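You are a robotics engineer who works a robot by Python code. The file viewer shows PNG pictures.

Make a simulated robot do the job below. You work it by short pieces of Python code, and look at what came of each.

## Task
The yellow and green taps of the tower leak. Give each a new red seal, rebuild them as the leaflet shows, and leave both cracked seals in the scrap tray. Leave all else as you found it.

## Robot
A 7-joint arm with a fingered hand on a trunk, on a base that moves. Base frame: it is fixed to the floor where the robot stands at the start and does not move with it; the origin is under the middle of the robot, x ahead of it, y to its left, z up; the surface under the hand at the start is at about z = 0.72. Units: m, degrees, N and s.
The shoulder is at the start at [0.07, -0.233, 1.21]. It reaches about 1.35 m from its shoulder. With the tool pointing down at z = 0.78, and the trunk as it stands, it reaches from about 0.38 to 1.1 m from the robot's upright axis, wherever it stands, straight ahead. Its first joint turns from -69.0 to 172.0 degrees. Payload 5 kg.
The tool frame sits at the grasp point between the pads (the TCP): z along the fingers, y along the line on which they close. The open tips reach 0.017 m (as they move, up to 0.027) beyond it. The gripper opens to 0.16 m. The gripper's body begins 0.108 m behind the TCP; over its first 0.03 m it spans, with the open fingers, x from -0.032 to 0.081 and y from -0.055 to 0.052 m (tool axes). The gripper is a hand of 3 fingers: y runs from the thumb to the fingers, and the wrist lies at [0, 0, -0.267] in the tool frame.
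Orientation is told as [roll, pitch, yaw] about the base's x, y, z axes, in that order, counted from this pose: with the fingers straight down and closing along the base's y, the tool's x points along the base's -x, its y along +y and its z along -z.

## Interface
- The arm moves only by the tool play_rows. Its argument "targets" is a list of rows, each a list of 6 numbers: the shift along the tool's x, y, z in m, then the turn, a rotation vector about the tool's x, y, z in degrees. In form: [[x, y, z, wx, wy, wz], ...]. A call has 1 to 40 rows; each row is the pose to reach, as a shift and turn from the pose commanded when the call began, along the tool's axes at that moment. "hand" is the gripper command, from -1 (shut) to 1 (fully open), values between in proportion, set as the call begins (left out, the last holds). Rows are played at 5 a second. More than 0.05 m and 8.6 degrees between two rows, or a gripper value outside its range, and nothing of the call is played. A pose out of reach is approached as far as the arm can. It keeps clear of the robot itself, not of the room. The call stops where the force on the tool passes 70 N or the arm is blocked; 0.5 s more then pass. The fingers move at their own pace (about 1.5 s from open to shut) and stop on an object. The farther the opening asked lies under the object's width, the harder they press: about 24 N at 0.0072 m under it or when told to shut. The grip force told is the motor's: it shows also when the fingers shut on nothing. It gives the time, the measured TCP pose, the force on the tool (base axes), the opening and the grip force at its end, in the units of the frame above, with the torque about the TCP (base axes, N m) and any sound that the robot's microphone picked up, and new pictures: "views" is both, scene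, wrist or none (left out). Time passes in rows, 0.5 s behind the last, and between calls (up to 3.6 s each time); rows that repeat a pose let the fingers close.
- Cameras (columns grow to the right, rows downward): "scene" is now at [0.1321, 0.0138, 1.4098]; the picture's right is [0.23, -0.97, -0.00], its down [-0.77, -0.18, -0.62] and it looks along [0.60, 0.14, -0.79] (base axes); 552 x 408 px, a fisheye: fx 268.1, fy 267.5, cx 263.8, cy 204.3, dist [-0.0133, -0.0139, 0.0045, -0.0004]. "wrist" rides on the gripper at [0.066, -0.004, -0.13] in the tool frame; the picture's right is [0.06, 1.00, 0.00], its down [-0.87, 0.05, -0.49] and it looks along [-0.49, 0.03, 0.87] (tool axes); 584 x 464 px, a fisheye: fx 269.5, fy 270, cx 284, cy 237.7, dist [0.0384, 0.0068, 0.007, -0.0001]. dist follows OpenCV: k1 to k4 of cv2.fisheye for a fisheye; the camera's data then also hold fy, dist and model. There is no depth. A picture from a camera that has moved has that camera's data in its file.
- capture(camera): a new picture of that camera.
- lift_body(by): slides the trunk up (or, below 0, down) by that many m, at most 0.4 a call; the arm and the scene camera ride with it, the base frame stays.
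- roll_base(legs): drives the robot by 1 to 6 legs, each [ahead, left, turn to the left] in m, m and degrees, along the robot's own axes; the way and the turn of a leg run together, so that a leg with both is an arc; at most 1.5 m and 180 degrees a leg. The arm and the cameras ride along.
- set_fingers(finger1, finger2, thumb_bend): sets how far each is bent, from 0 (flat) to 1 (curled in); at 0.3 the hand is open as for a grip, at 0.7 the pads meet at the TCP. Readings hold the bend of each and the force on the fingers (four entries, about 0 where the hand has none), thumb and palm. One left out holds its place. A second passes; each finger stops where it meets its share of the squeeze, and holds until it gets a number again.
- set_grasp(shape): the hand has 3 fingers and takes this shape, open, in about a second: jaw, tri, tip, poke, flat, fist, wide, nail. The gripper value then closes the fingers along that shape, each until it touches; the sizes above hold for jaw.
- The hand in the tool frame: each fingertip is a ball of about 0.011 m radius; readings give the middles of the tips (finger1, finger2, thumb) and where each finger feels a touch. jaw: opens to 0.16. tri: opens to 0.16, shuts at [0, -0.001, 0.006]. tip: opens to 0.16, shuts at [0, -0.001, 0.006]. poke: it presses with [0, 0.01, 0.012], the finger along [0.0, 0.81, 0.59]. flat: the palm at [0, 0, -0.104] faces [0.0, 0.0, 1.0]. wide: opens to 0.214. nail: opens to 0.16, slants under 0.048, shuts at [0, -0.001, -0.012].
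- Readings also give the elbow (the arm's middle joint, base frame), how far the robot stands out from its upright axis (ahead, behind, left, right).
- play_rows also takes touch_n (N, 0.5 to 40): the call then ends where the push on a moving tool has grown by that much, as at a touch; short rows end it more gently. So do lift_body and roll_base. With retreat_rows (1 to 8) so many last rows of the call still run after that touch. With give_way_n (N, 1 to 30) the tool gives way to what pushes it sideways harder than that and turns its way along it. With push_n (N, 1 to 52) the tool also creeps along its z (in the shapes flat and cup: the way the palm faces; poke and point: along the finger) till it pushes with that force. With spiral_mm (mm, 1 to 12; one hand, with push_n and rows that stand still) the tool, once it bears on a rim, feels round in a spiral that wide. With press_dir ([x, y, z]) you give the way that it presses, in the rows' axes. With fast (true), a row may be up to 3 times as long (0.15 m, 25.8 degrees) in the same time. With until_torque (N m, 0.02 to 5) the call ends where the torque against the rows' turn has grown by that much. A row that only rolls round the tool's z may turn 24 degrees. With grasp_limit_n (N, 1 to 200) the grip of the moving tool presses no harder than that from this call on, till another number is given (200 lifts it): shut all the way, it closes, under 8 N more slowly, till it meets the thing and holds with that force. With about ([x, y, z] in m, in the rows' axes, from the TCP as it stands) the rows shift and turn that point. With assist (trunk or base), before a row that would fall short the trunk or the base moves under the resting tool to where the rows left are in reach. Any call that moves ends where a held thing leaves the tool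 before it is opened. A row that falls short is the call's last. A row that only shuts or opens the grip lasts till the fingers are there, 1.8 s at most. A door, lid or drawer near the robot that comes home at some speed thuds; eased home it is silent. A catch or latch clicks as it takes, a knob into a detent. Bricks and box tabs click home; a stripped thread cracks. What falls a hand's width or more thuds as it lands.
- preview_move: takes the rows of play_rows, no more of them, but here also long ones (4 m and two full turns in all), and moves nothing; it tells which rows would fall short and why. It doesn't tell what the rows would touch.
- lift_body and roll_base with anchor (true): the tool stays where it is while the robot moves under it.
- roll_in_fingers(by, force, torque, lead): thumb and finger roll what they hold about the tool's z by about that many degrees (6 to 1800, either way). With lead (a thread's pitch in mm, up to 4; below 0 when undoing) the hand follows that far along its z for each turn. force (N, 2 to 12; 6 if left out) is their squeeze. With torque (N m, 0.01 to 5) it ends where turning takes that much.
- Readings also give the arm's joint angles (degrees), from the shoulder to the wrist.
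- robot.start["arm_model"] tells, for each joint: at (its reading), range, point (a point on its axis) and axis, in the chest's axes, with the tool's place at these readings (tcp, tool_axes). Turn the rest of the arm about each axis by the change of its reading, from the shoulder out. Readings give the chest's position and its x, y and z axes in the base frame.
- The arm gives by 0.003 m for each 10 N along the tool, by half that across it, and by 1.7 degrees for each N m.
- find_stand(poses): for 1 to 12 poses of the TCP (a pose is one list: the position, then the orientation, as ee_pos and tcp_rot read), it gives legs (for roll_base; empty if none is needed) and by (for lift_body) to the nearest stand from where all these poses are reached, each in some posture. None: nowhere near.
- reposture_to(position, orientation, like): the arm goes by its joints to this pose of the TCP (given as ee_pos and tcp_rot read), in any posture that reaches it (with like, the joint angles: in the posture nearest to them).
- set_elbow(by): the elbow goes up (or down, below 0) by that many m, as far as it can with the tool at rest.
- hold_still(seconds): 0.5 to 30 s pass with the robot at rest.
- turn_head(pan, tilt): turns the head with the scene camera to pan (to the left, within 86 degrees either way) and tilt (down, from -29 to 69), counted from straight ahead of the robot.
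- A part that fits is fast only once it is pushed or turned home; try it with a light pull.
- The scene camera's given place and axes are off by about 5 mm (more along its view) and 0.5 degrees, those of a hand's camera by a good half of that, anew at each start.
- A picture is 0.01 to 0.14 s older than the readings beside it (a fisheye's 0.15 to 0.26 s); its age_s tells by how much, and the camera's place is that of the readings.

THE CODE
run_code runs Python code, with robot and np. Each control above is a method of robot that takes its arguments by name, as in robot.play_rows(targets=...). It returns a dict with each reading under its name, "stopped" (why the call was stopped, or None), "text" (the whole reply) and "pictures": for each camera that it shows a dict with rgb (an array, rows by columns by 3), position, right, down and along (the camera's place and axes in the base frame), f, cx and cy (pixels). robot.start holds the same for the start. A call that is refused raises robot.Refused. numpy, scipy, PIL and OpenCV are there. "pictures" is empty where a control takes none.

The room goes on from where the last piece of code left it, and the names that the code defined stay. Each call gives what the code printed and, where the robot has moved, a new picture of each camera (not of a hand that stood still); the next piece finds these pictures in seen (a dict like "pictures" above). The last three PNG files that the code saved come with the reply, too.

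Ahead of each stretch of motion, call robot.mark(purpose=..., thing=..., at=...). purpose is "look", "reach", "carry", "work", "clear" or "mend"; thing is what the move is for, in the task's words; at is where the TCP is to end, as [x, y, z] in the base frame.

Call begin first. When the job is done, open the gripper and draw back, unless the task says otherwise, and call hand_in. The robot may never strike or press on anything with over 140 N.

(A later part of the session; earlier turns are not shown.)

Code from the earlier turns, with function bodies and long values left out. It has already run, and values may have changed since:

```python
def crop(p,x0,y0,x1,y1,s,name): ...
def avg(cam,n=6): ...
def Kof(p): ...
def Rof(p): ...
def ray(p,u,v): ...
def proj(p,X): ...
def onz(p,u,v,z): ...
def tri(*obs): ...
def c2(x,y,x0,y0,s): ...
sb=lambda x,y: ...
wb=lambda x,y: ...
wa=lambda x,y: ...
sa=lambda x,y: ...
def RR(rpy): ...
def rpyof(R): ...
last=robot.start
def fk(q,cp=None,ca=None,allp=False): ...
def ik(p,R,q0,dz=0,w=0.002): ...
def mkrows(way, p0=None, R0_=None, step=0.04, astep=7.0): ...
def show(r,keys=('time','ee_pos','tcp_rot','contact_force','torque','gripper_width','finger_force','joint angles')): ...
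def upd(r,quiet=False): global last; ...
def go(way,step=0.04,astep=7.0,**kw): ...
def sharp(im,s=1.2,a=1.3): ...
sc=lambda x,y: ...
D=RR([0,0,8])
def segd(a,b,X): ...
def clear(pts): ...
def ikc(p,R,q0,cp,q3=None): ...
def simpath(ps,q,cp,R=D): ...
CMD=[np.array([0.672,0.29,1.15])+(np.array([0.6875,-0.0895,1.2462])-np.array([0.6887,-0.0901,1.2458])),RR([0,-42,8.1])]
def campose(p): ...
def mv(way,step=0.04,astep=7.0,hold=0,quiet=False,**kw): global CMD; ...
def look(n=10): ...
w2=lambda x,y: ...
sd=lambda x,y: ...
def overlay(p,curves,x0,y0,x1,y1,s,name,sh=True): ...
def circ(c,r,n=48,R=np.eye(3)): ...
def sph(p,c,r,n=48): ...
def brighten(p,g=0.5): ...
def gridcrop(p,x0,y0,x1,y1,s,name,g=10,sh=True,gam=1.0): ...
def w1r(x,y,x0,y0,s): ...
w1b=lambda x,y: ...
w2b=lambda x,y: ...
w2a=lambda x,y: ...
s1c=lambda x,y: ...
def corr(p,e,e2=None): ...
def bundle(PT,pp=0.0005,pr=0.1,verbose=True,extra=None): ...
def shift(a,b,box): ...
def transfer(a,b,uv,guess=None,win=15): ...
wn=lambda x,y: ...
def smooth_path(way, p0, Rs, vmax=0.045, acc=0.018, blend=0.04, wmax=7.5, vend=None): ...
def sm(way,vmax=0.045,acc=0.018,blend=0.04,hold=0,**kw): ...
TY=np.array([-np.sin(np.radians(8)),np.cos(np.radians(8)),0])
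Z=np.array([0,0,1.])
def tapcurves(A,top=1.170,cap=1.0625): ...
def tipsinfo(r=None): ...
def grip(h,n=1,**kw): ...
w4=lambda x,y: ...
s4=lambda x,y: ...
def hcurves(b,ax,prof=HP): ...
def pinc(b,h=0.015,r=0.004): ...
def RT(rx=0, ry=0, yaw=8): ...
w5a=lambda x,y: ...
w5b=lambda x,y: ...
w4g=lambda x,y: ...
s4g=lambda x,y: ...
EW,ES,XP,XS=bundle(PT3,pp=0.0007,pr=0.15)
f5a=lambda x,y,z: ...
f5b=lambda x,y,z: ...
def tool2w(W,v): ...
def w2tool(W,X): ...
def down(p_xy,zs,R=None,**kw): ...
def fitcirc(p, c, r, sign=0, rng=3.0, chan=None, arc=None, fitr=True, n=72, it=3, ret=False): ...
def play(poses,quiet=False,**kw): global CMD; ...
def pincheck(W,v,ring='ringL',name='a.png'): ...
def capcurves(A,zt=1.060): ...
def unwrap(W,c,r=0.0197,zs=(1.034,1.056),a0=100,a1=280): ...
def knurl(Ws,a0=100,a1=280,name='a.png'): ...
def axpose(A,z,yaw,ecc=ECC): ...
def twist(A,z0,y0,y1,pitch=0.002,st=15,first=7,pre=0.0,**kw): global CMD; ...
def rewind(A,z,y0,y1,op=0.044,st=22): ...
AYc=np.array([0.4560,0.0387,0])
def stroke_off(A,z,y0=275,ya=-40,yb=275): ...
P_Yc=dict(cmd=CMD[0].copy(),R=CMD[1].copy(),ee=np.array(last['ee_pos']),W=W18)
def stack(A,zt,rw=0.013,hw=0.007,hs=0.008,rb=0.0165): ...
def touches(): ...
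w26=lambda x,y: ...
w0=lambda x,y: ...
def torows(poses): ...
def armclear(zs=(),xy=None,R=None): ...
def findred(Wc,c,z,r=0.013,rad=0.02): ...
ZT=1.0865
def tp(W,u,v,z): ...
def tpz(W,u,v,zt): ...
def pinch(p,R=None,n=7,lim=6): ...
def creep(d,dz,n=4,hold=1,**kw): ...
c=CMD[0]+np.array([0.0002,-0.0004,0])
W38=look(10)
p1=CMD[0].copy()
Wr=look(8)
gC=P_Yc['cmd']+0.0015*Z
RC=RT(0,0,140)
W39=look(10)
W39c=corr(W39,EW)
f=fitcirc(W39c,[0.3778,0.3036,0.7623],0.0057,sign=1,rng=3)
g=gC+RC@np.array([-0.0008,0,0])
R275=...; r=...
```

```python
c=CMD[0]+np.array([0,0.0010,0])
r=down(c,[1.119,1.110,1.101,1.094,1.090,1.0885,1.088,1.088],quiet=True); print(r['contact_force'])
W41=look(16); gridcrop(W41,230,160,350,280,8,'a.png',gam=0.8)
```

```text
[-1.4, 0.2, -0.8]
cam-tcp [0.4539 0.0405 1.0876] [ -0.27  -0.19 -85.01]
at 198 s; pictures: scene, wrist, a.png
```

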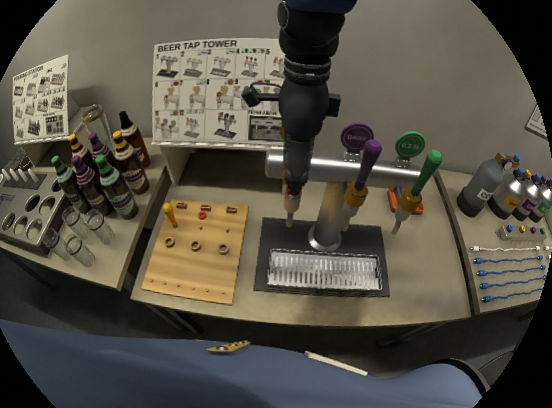

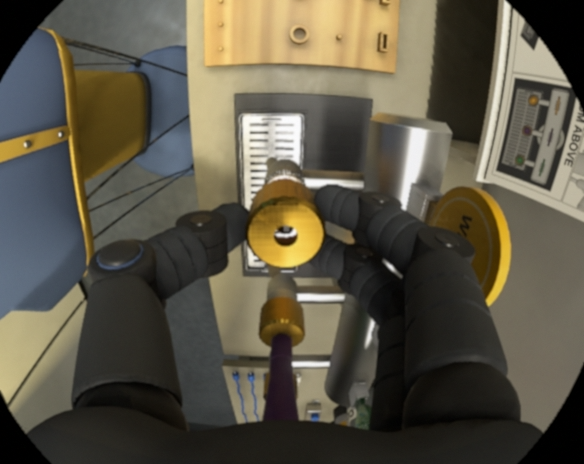

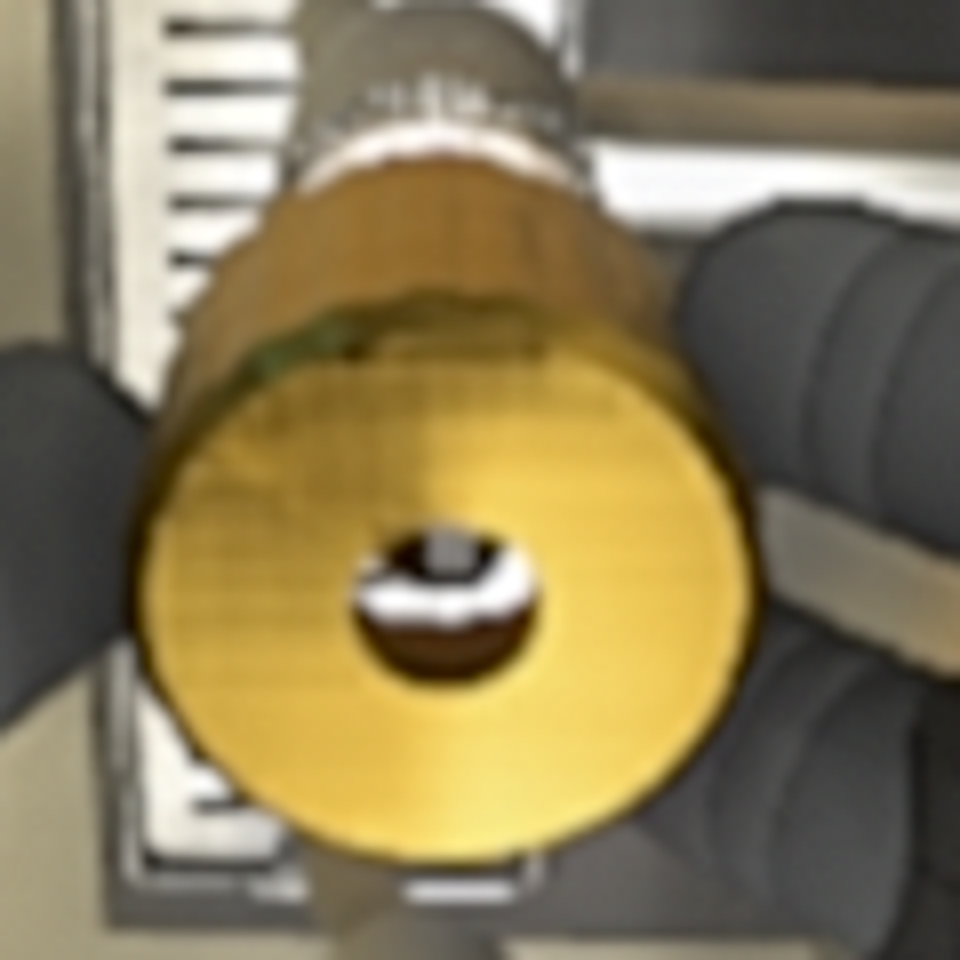

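```python
W41c=corr(W41,EW); h=onz(W41c,*c2(447,606,230,160,8),W41['tcp'][2]+0.0105); A=np.array([h[0],h[1],0])
overlay(W41c,[circ(h,0.0057,30),np.r_[circ(A+ZT*Z,0.0035,24),circ(A+(ZT-0.003)*Z,0.005,24)],circ(A+1.041*Z,0.0155),circ(A+1.041*Z,0.0133)],255,165,320,255,12,'a.png')
```

```text
at 198 s; pictures: a.png
```

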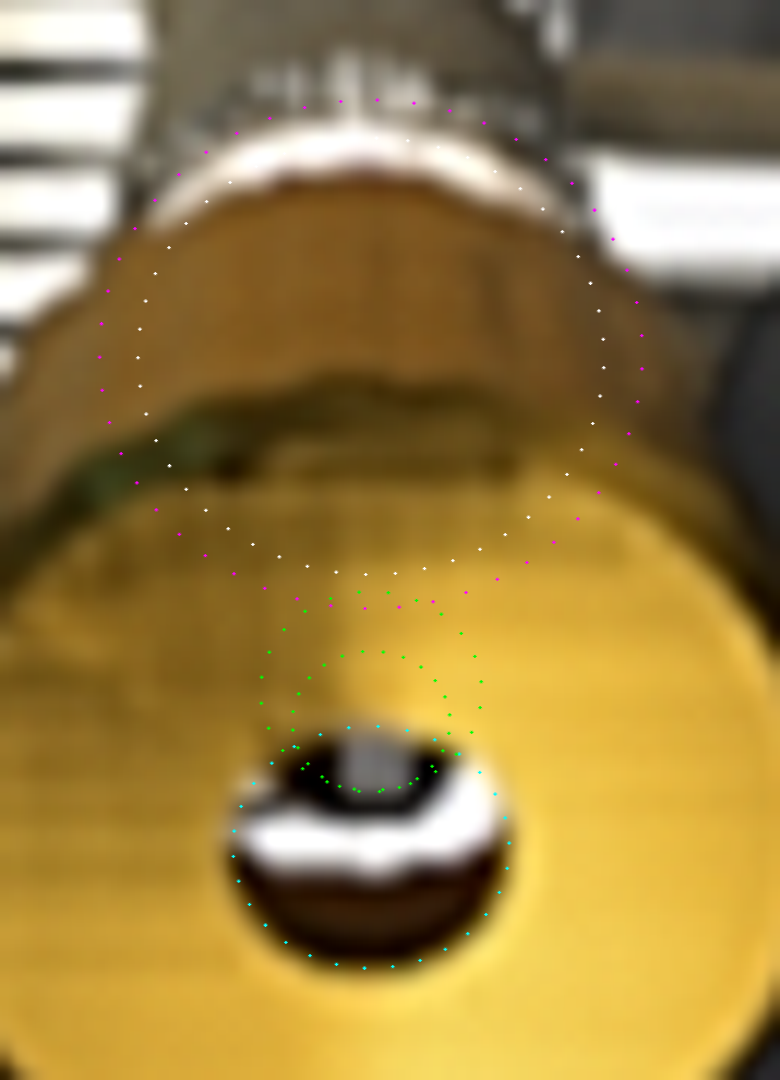

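```python
c=CMD[0]+R275@np.array([-0.0009,-0.0003,0])
r=down(c,[1.0865,1.084,1.081,1.078,1.074,1.070,1.066,1.062,1.059,1.056,1.054,1.052,1.050],touch_n=4); tipsinfo()
W42=look(10); gridcrop(W42,200,150,380,310,6,'a.png')
```

```text
stopped: stopped in row 11: the force on the tool changed by as much as was asked; the commanded pose now lies on the row's line, as far along as the tool got time=200.6 | ee_pos=[0.4532, 0.0382, 1.058] | tcp_rot=[-0.1, -0.2, -85.0] | contact_force=[1.3, -1.2, -1.1] | torque=[-0.01, 0.01, 0.02] | gripper_width=0.0323 | finger_force=20.2 | joint angles=[137.2, 16.6, -107.5, 134.4, -55.4, 30.0, -155.0]
   >> touch: [[0.0116, 0.0183, 0.0066], [-0.01, 0.0158, 0.006], [-0.0013, -0.0201, 0.0051]]
   >> joints allow a turn about the tool's z of: [320.0, -10.0]
   >> stopped in row 11: the force on the tool changed by as much as was asked; the commanded pose now lies on the row's line, as far along as the tool got
   cmd [0.4546 0.0384 1.058 ] elbow [0.4521, -0.3622, 1.603] rows 13
tips [[0.0148, 0.0253, 0.0056], [-0.0146, 0.0221, 0.0065], [-0.0001, -0.0297, 0.0036]] forces [9.6, 10.7, 0.0, 0.1, 18.9, 0.0] bend [0.63, 0.64, 0.61] | centre(tool,mm) [ 2.8 -1. ] R 28.9
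cam-tcp [0.4537 0.0385 1.0577] [ -0.11  -0.19 -85.2 ]
at 201 s; pictures: scene, wrist, a.png
```

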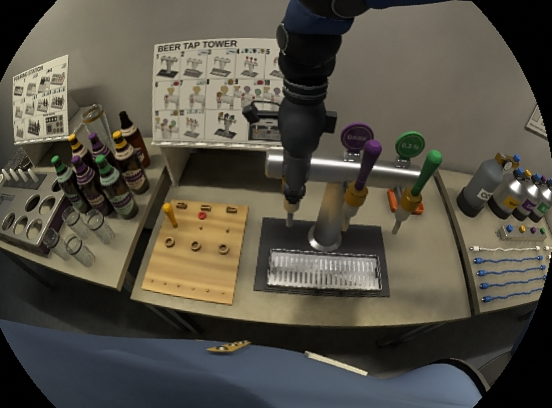

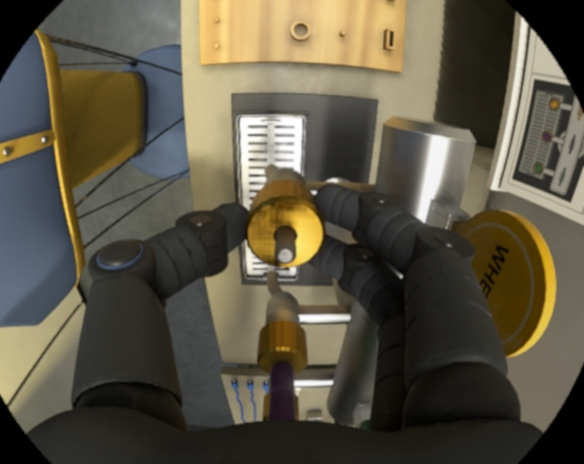

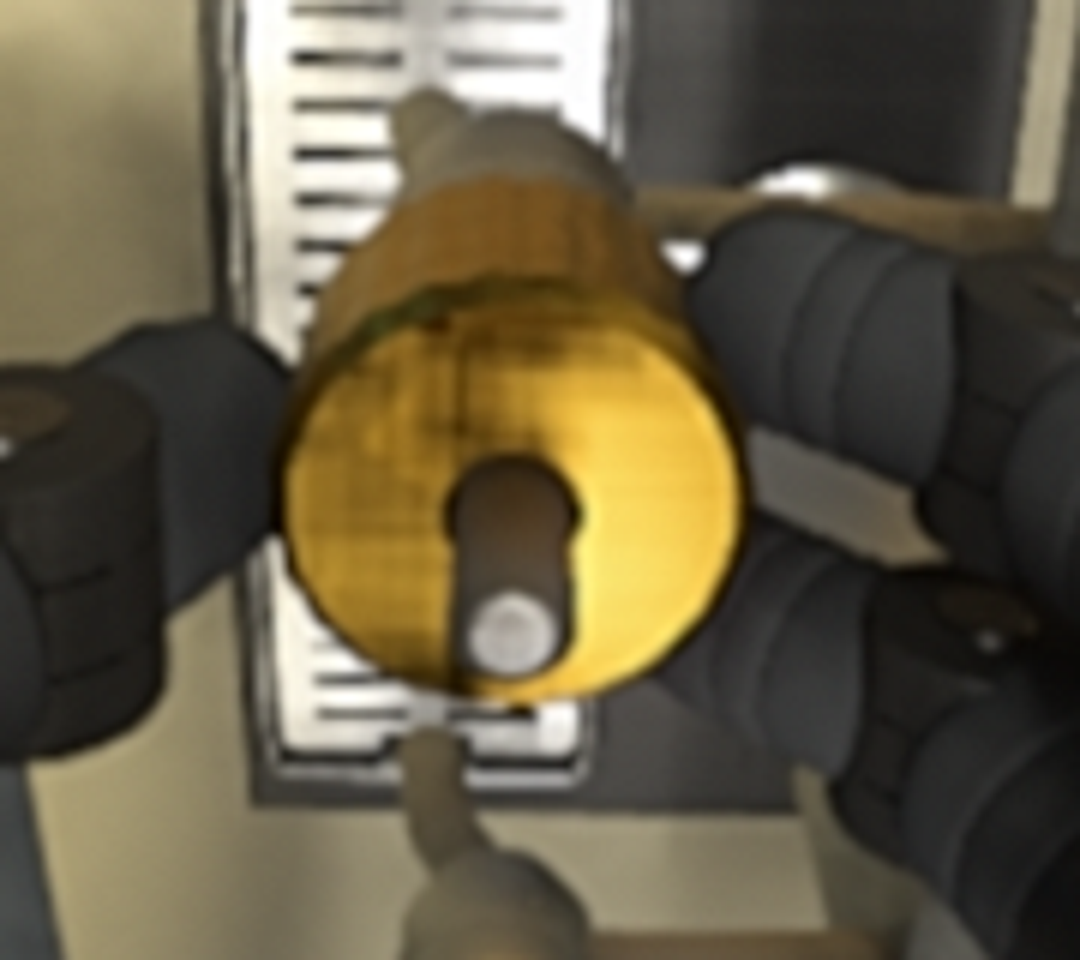

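```python
c=CMD[0]+np.array([0.0011,-0.0003,0])
r=down(c,[1.0585,1.058,1.0565,1.055,1.0535,1.052,1.0505,1.049],touch_n=5); tipsinfo()
W43=look(10); gridcrop(W43,200,150,380,310,6,'a.png')
```

```text
stopped: stopped in row 7: the force on the tool changed by as much as was asked; the commanded pose now lies on the row's line, as far along as the tool got time=202.6 | ee_pos=[0.4542, 0.0387, 1.0547] | tcp_rot=[-0.1, -0.2, -85.0] | contact_force=[0.3, 1.5, -1.8] | torque=[-0.02, -0.02, 0.0] | gripper_width=0.0325 | finger_force=19.3 | joint angles=[136.8, 16.7, -107.6, 134.6, -55.5, 29.5, -155.1]
   >> touch: [[0.0132, 0.0175, 0.005], [-0.0102, 0.0157, 0.0054], [-0.0012, -0.0213, 0.0046]]
   >> joints allow a turn about the tool's z of: [330.0, -10.0]
   >> stopped in row 7: the force on the tool changed by as much as was asked; the commanded pose now lies on the row's line, as far along as the tool got
   cmd [0.4557 0.0381 1.0547] elbow [0.452, -0.3621, 1.5993] rows 8
tips [[0.0147, 0.0234, 0.0051], [-0.0146, 0.0221, 0.0065], [-0.0004, -0.0295, 0.005]] forces [11.3, 9.1, 0.1, 0.1, 18.9, 0.0] bend [0.63, 0.64, 0.61] | centre(tool,mm) [ 1.1 -1.3] R 28.2
cam-tcp [0.4552 0.0383 1.0533] [ -0.14  -0.07 -85.05]
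at 203 s; pictures: scene, wrist, a.png
```

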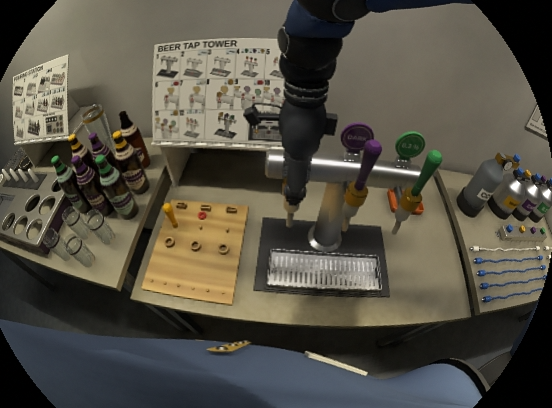

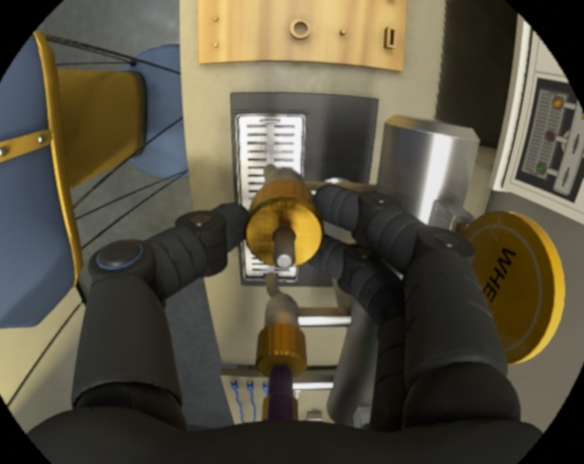

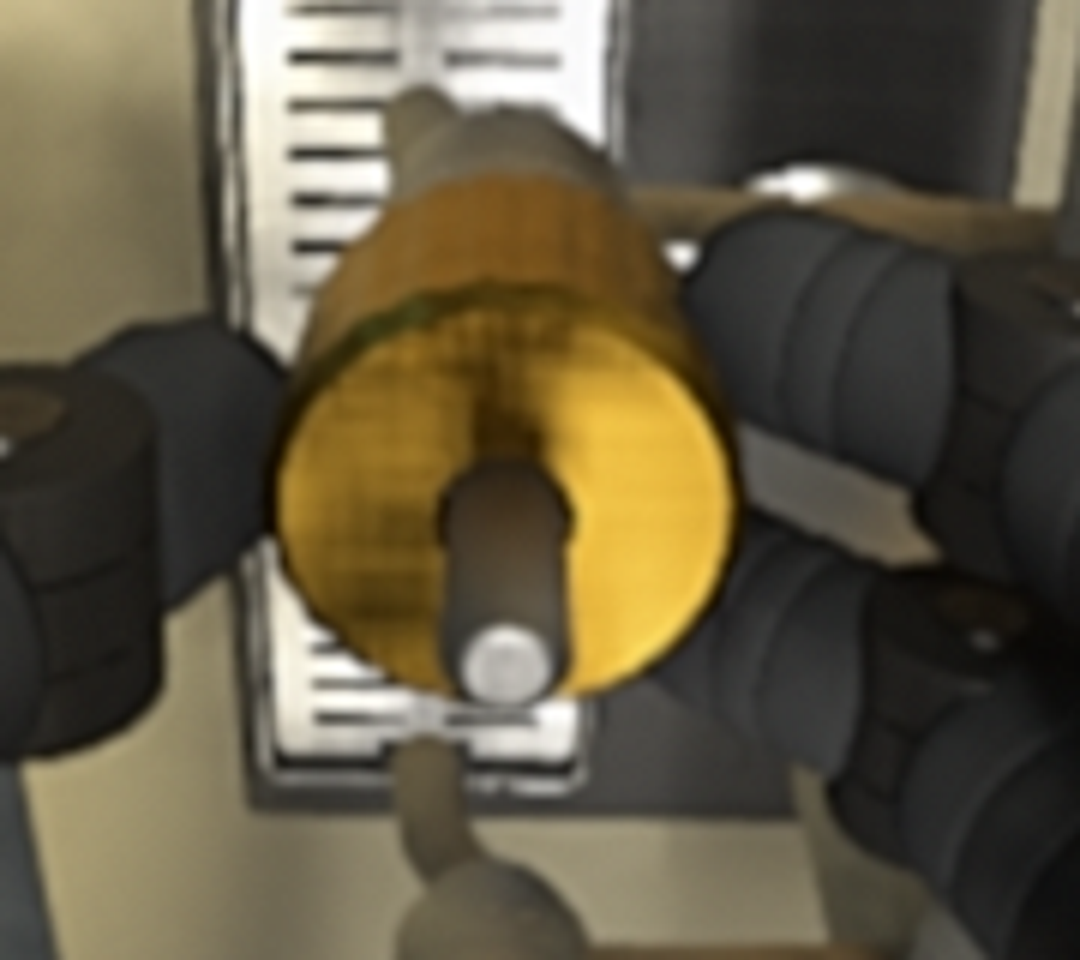

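```python
ECC=np.array([0.0003,0.0004,0]); AYc=np.array([0.4559,0.0385,0])
def axpose(A,z,yaw,ecc=None):
    R=RT(0,0,yaw); return (np.array([A[0],A[1],z])-R@(ECC if ecc is None else ecc),R)
def capgap(W,name=None):
    # height of the cap top under the stem tip, from the picture
    Wc=corr(W,EW); t=fitcirc(Wc,onz(Wc,286,261,ZT),0.0035,sign=-1,rng=2)[0]; best=None
    for z in np.arange(1.057,1.069,0.001):
        c,r_,e=fitcirc(Wc,np.array([t[0],t[1],z]),0.0185,sign=-1,chan=[1,0.5,-1],rng=1.6,it=2)
        d=(c-t)@W['R'][:,0]
        if best is None or abs(d)<abs(best[1]): best=(z,d,r_)
    print('cap top z',round(best[0]+best[1]/0.53*-1,4),'r',round(best[2],4)); return best
robot.mark(purpose='work',thing='brass cap of the yellow tap',at=[AYc[0],AYc[1],1.051])
r=twist(AYc,CMD[0][2],275,-40,pitch=0.0015,st=18,pre=-0.0015,until_torque=0.25); tipsinfo()
W44=look(10); gridcrop(W44,200,150,380,310,6,'a.png')
```

```text
stopped: None time=206.7 | ee_pos=[0.4549, 0.0374, 1.0537] | tcp_rot=[0.3, 0.1, -40.1] | contact_force=[3.6, 1.7, -0.6] | torque=[0.0, -0.02, -0.02] | gripper_width=0.0326 | finger_force=20.1 | joint angles=[128.4, 18.4, -98.7, 134.5, -66.1, 27.9, 159.4]
   >> touch: [[0.012, 0.017, 0.005], [-0.0105, 0.0162, 0.0053], [-0.0014, -0.0203, 0.0057]]
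   >> joints allow a turn about the tool's z of: [10.0, -330.0]
   cmd [0.4559 0.038  1.0519] elbow [0.4988, -0.3766, 1.5397] rows 19
tips [[0.0147, 0.0234, 0.0051], [-0.0148, 0.0233, 0.0065], [-0.0001, -0.0288, 0.0039]] forces [11.9, 11.5, 0.0, 0.0, 17.2, 0.0] bend [0.63, 0.64, 0.61] | centre(tool,mm) [ 0.  -0.6] R 28.2
cam-tcp [0.4551 0.0368 1.0517] [  0.22  -0.01 -40.25]
at 207 s; pictures: scene, wrist, a.png
```

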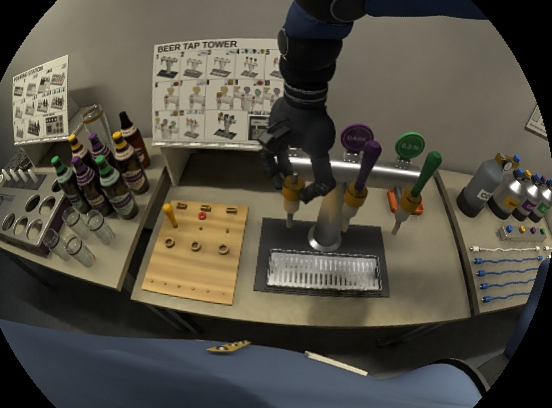

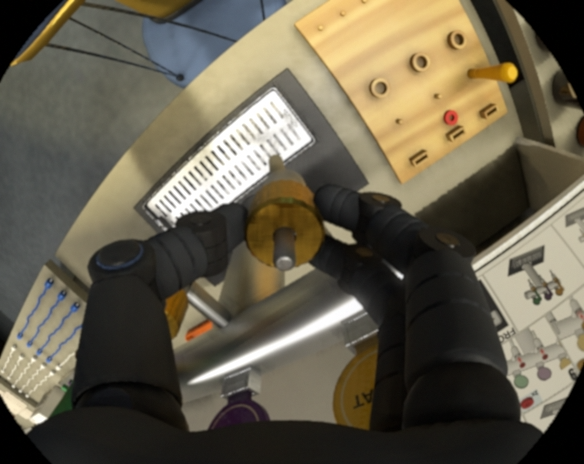

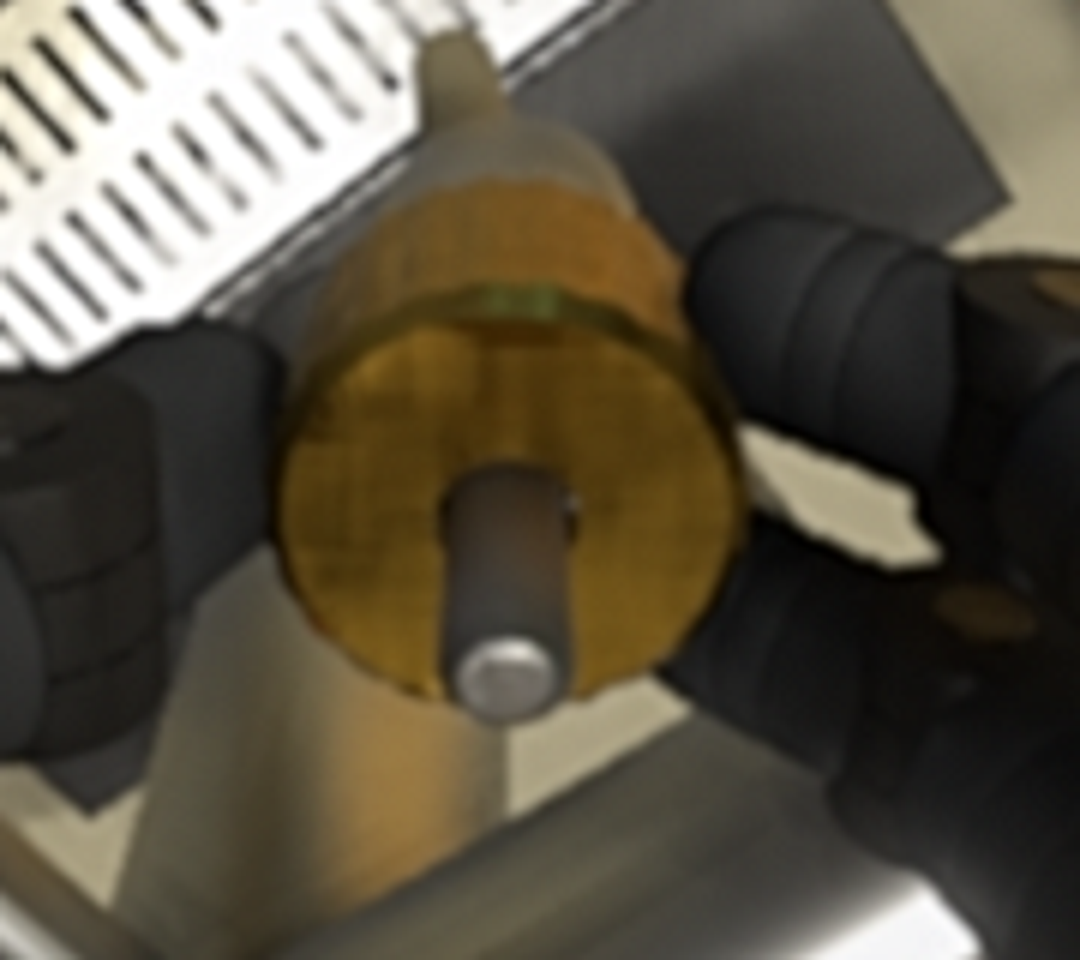

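```python
def stroke_on(A,z,y0=-40,ya=275,yb=-40,tq=0.25,st=20,lim=20):
    r=rewind(A,z,y0,ya)
    r=play([axpose(A,z,ya)]*3,hand=-1,grasp_limit_n=lim,quiet=True); tipsinfo()
    return twist(A,z,ya,yb,pitch=0.0015,st=st,pre=-0.0005,until_torque=tq)
ECC=np.array([0.0003,0.0008,0]); AYc=np.array([0.4561,0.0386,0])
r=stroke_on(AYc,1.0535)
W45=look(6); gridcrop(W45,200,150,380,310,4,'a.png')
if not r['stopped']:
    r=stroke_on(AYc,1.0522)
    W46=look(6); gridcrop(W46,200,150,380,310,6,'b.png')
```

```text
tips [[0.0159, 0.0254, 0.0063], [-0.0154, 0.0246, 0.0057], [0.0013, -0.0273, 0.0043]] forces [7.9, 8.5, 0.0, 0.0, 18.2, 0.0] bend [0.62, 0.63, 0.61] | centre(tool,mm) [0.9 1.2] R 28.5
stopped: None time=216.0 | ee_pos=[0.4534, 0.0386, 1.0519] | tcp_rot=[0.0, -0.1, -40.2] | contact_force=[-3.2, -2.7, 0.2] | torque=[-0.03, -0.01, 0.05] | gripper_width=0.0316 | finger_force=19.9 | joint angles=[128.0, 18.3, -98.4, 134.5, -66.6, 28.0, 159.5]
   >> touch: [[0.01, 0.0206, 0.0061], [-0.0112, 0.0178, 0.0056], [0.0013, -0.0196, 0.0045]]
   >> joints allow a turn about the tool's z of: [10.0, -330.0]
   cmd [0.4558 0.0378 1.0517] elbow [0.5011, -0.3747, 1.5376] rows 17
cam-tcp [0.4533 0.0377 1.052 ] [ -0.09  -0.23 -40.16]
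tips [[0.015, 0.0254, 0.0053], [-0.0151, 0.025, 0.0059], [0.0, -0.0281, 0.0034]] forces [8.2, 7.7, 0.0, 0.1, 17.6, 0.0] bend [0.63, 0.63, 0.61] | centre(tool,mm) [0.3 0.7] R 28.8
stopped: None time=225.9 | ee_pos=[0.4549, 0.0386, 1.052] | tcp_rot=[-0.1, 0.2, -40.0] | contact_force=[-5.2, 0.6, 0.4] | torque=[0.09, 0.0, 0.04] | gripper_width=0.0319 | finger_force=20.4 | joint angles=[127.9, 18.4, -98.7, 134.5, -66.2, 27.9, 159.2]
   >> touch: [[0.0119, 0.0179, 0.0061], [-0.0112, 0.0176, 0.0058], [-0.0011, -0.0192, 0.0039]]
   >> joints allow a turn about the tool's z of: [10.0, -330.0]
   cmd [0.4558 0.0378 1.0504] elbow [0.5038, -0.3793, 1.5354] rows 17
cam-tcp [0.4537 0.0391 1.0487] [ -0.11   0.26 -40.08]
at 226 s; pictures: scene, wrist, a.png, b.png
```

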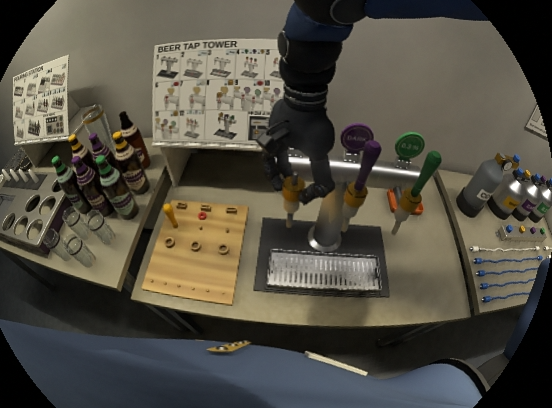

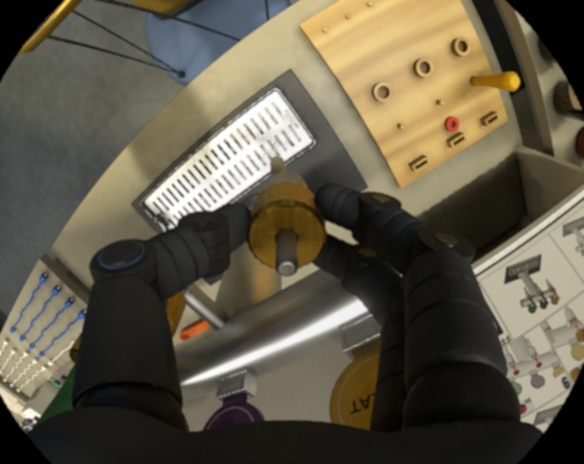

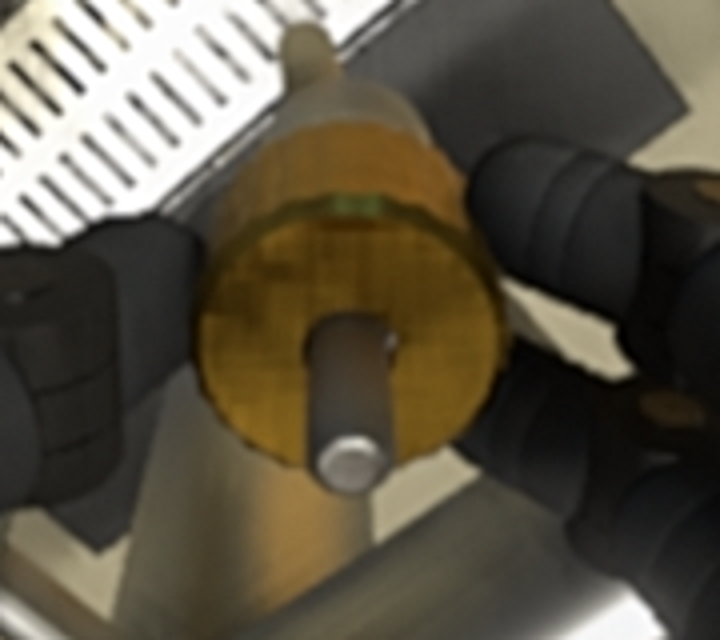

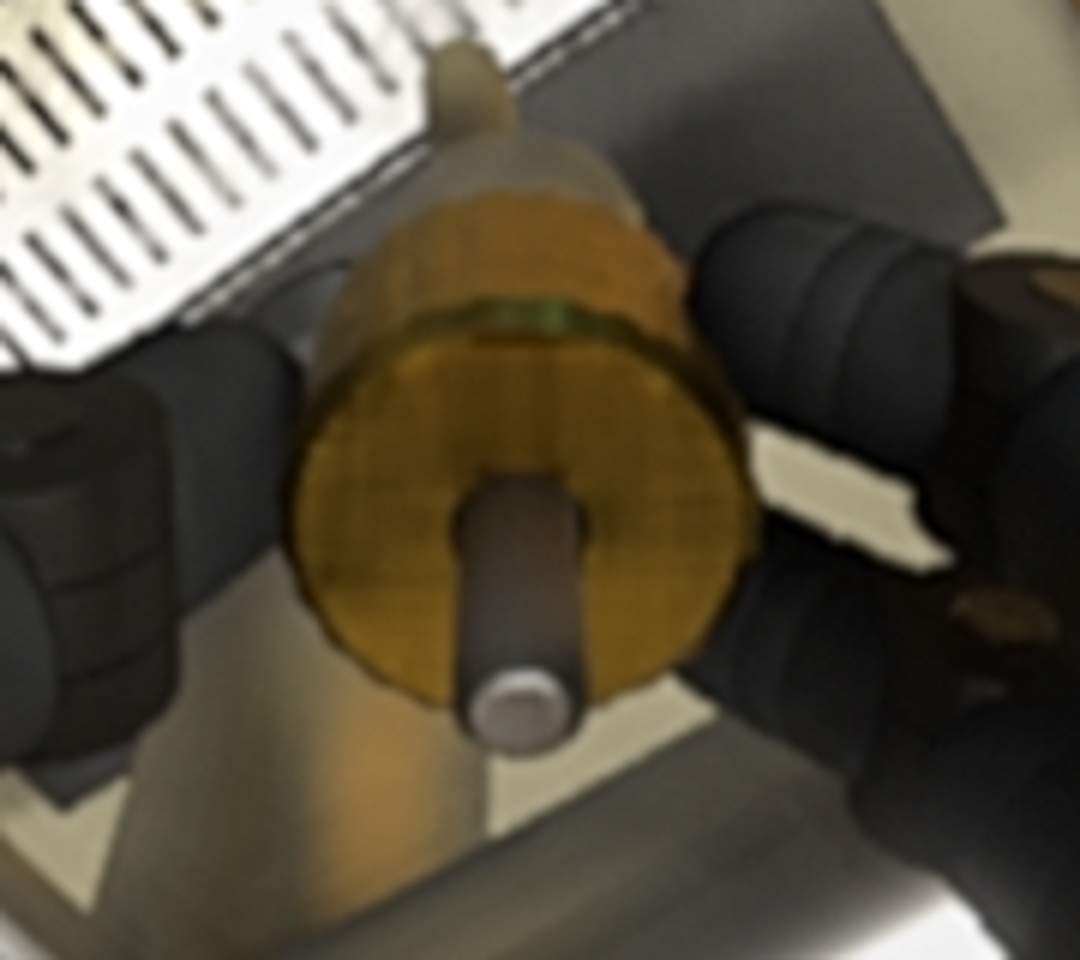

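```python
AYc=np.array([0.4556,0.0386,0])
r=stroke_on(AYc,1.051,tq=0.33,st=14,lim=30); tipsinfo()
W47=look(8); gridcrop(W47,200,150,380,310,6,'b.png')
```

```text
tips [[0.0147, 0.0262, 0.0057], [-0.0151, 0.0261, 0.0063], [-0.0003, -0.0271, 0.0056]] forces [8.9, 9.9, 0.0, 0.0, 20.3, 0.0] bend [0.62, 0.63, 0.62] | centre(tool,mm) [-0.1  1.6] R 28.7
stopped: stopped in row 12: the torque grew by the amount asked; the commanded pose is now the measured one time=236.2 | ee_pos=[0.4549, 0.0397, 1.0515] | tcp_rot=[-0.1, -0.1, 128.6] | contact_force=[0.3, 1.8, -1.4] | torque=[0.01, 0.02, -0.03] | gripper_width=0.0322 | finger_force=23.8 | joint angles=[131.9, 17.4, -102.9, 134.5, -61.2, 28.0, -8.6]
   >> touch: [[0.0098, 0.0191, 0.0062], [-0.0115, 0.0179, 0.0065], [0.0007, -0.0187, 0.0033]]
   >> joints allow a turn about the tool's z of: [180.0, -160.0]
   >> stopped in row 12: the torque grew by the amount asked; the commanded pose is now the measured one
   cmd [0.455  0.0391 1.0502] elbow [0.4854, -0.3675, 1.5659] rows 23
   yaw 128.6
tips [[0.0151, 0.025, 0.0059], [-0.0148, 0.0253, 0.0061], [-0.0003, -0.0278, 0.0035]] forces [10.7, 11.4, 0.0, 0.0, 22.4, 0.0] bend [0.63, 0.63, 0.62] | centre(tool,mm) [-0.1  0.8] R 28.6
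cam-tcp [0.4559 0.0407 1.0494] [ -0.32  -0.13 128.29]
at 236 s; pictures: scene, wrist, b.png
```

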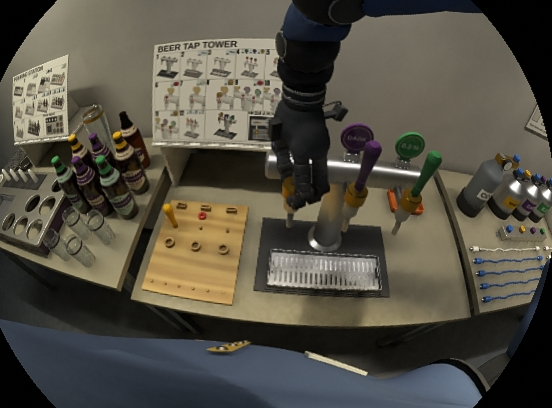

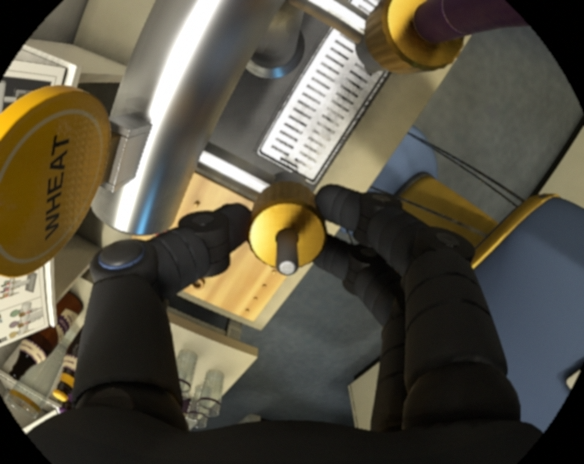

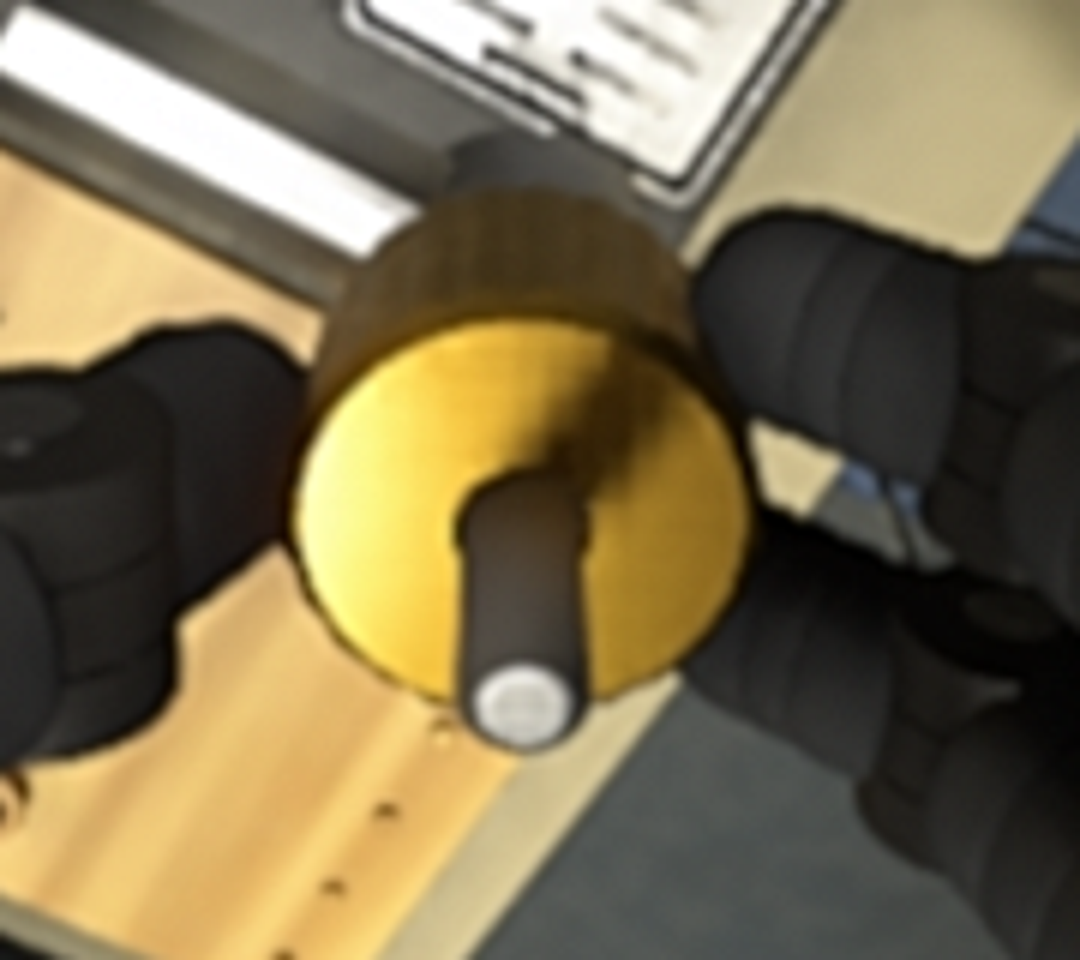

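```python
Wa=look(30)
CMD=[np.array(last['ee_pos']),RT(0,0,128.5)]; Ac=CMD[0]+CMD[1]@ECC; zc=CMD[0][2]
r=twist(Ac,zc,128.5,98.5,pitch=0.0015,st=4,first=4,until_torque=0.42); tipsinfo()
r2=upd(robot.hold_still(seconds=0.5))
Wb=look(30)
def capc(W):
    Wc=corr(W,EW); return fitcirc(Wc,onz(Wc,286.5,235,1.060),0.0185,sign=-1,chan=[1,0.5,-1],rng=2,arc=[(rpyof(W['R'])[2]+100,rpyof(W['R'])[2]+260),(rpyof(W['R'])[2]+20,rpyof(W['R'])[2]+40),(rpyof(W['R'])[2]-70,rpyof(W['R'])[2]-20)],fitr=False)[0]
knurl([(Wa,capc(Wa)),(Wb,capc(Wb))],a0=210,a1=390)
```

```text
cam-tcp [0.4559 0.0407 1.0494] [ -0.32  -0.13 128.29]
stopped: stopped in row 3: the torque grew by the amount asked; the commanded pose is now the measured one time=237.2 | ee_pos=[0.455, 0.0398, 1.0515] | tcp_rot=[0.0, -0.2, 123.1] | contact_force=[1.1, 1.1, 0.3] | torque=[0.0, -0.03, 0.16] | gripper_width=0.0325 | finger_force=24.1 | joint angles=[131.4, 17.6, -102.4, 134.5, -61.8, 28.0, -3.5]
   >> touch: [[0.0095, 0.0206, 0.0062], [-0.0108, 0.0187, 0.0059], [0.0024, -0.0192, 0.0037]]
   >> joints allow a turn about the tool's z of: [170.0, -170.0]
   >> stopped in row 3: the torque grew by the amount asked; the commanded pose is now the measured one
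   cmd [0.4549 0.0397 1.0515] elbow [0.4861, -0.3687, 1.5621] rows 8
   yaw 123.1
tips [[0.0151, 0.025, 0.0059], [-0.0148, 0.0253, 0.0061], [-0.0003, -0.0278, 0.0035]] forces [13.9, 11.5, 0.1, 0.0, 23.4, 0.1] bend [0.63, 0.63, 0.62] | centre(tool,mm) [-0.1  0.8] R 28.6
stopped: None time=237.8 | ee_pos=[0.455, 0.0397, 1.0515] | tcp_rot=[0.0, -0.2, 123.0] | contact_force=[-0.2, 2.1, 0.6] | torque=[-0.03, -0.01, 0.15] | gripper_width=0.0325 | finger_force=24.3 | joint angles=[131.4, 17.6, -102.4, 134.5, -61.8, 28.0, -3.4]
   >> mean force: [0.59, 1.84, 0.21]
   >> touch: [[0.0101, 0.0194, 0.0056], [-0.0116, 0.0192, 0.0058], [0.0029, -0.0188, 0.0042]]
cam-tcp [0.4553 0.0414 1.0506] [ -0.14  -0.37 123.03]
at 238 s; pictures: scene, wrist, a.png
```

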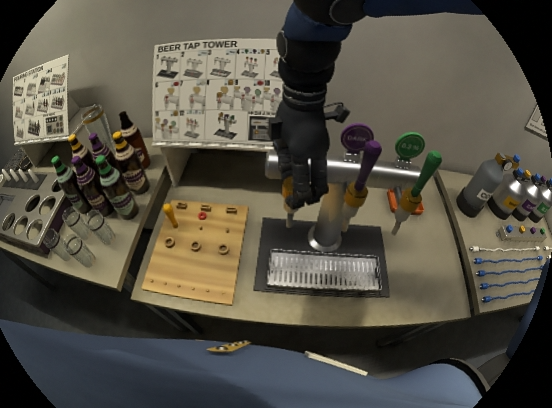

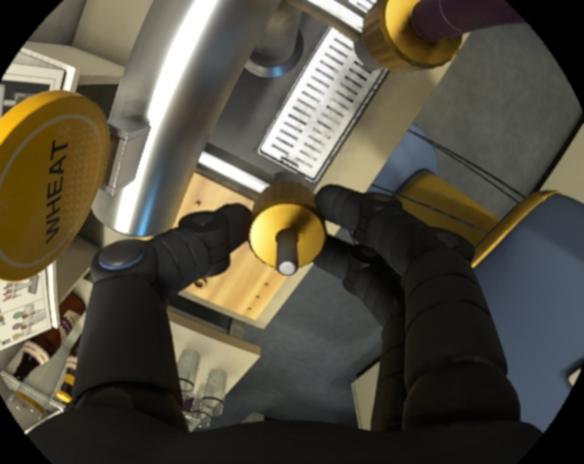

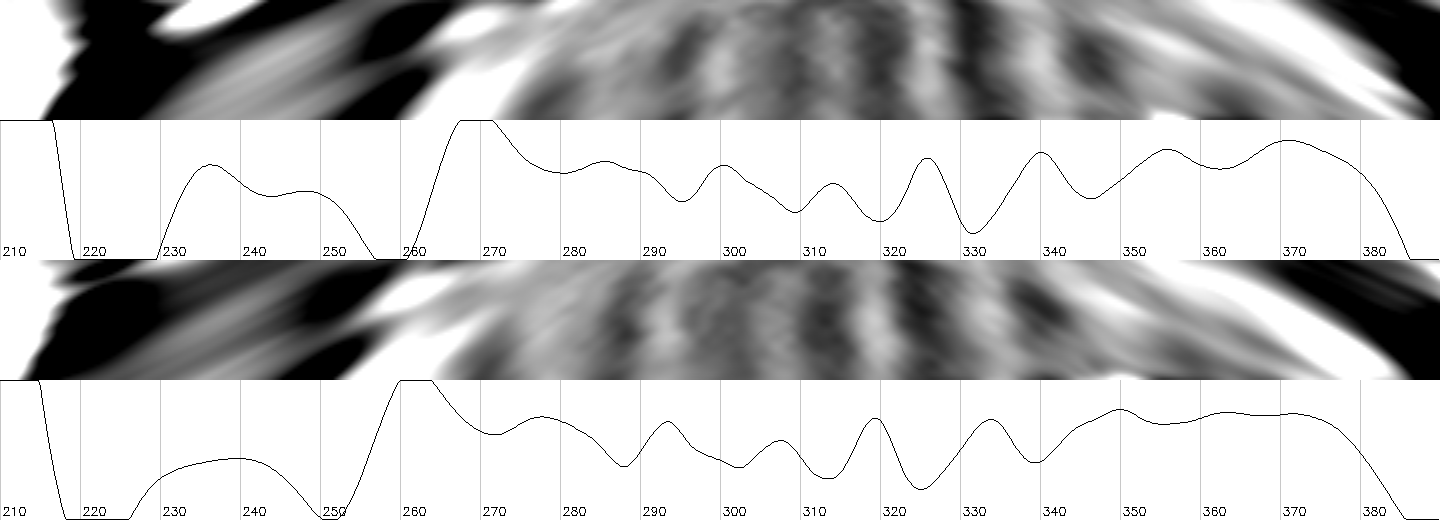

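```python
robot.mark(purpose='clear',thing='brass cap of the yellow tap',at=list(CMD[0]+0.07*Z))
p1=CMD[0].copy(); R1=CMD[1]
r=play([(p1,R1)]*2,hand=0.046/0.08-1,quiet=True)
HL=np.array([0.4957,0.3924,0]); gH=HL-0.0026*TY+0.7885*Z
robot.mark(purpose='reach',thing='yellow handle',at=list(gH))
r=sm([(p1+0.078*Z,RT(0,0,118),0.025),(np.array([0.45,0.23,1.12]),RT(0,0,70),0.08),(gH+0.17*Z,RT(0,0,20),0.05),(gH+0.085*Z,D)],hold=1)
W48=look(10); W48c=corr(W48,EW); gridcrop(W48,220,120,360,280,6,'a.png',gam=0.8)
S48=avg('scene',8); gridcrop(S48,262,150,382,240,10,'b.png')
```

```text
stopped: None time=244.2 | ee_pos=[0.5009, 0.3899, 0.8742] | tcp_rot=[0.1, -0.1, 7.6] | contact_force=[0.3, 0.3, 0.5] | torque=[-0.02, 0.01, -0.02] | gripper_width=0.0464 | finger_force=0.1 | joint angles=[111.4, -19.4, -105.0, 94.8, -66.1, 17.9, 107.9]
   >> joints allow a turn about the tool's z of: [70.0, -90.0]
   cmd [0.4961 0.3898 0.8735] elbow [0.5534, -0.0107, 1.3862] rows 21
cam-tcp [0.5015 0.3901 0.8748] [-0.02 -0.16  7.54]
at 244 s; pictures: scene, wrist, a.png, b.png
```

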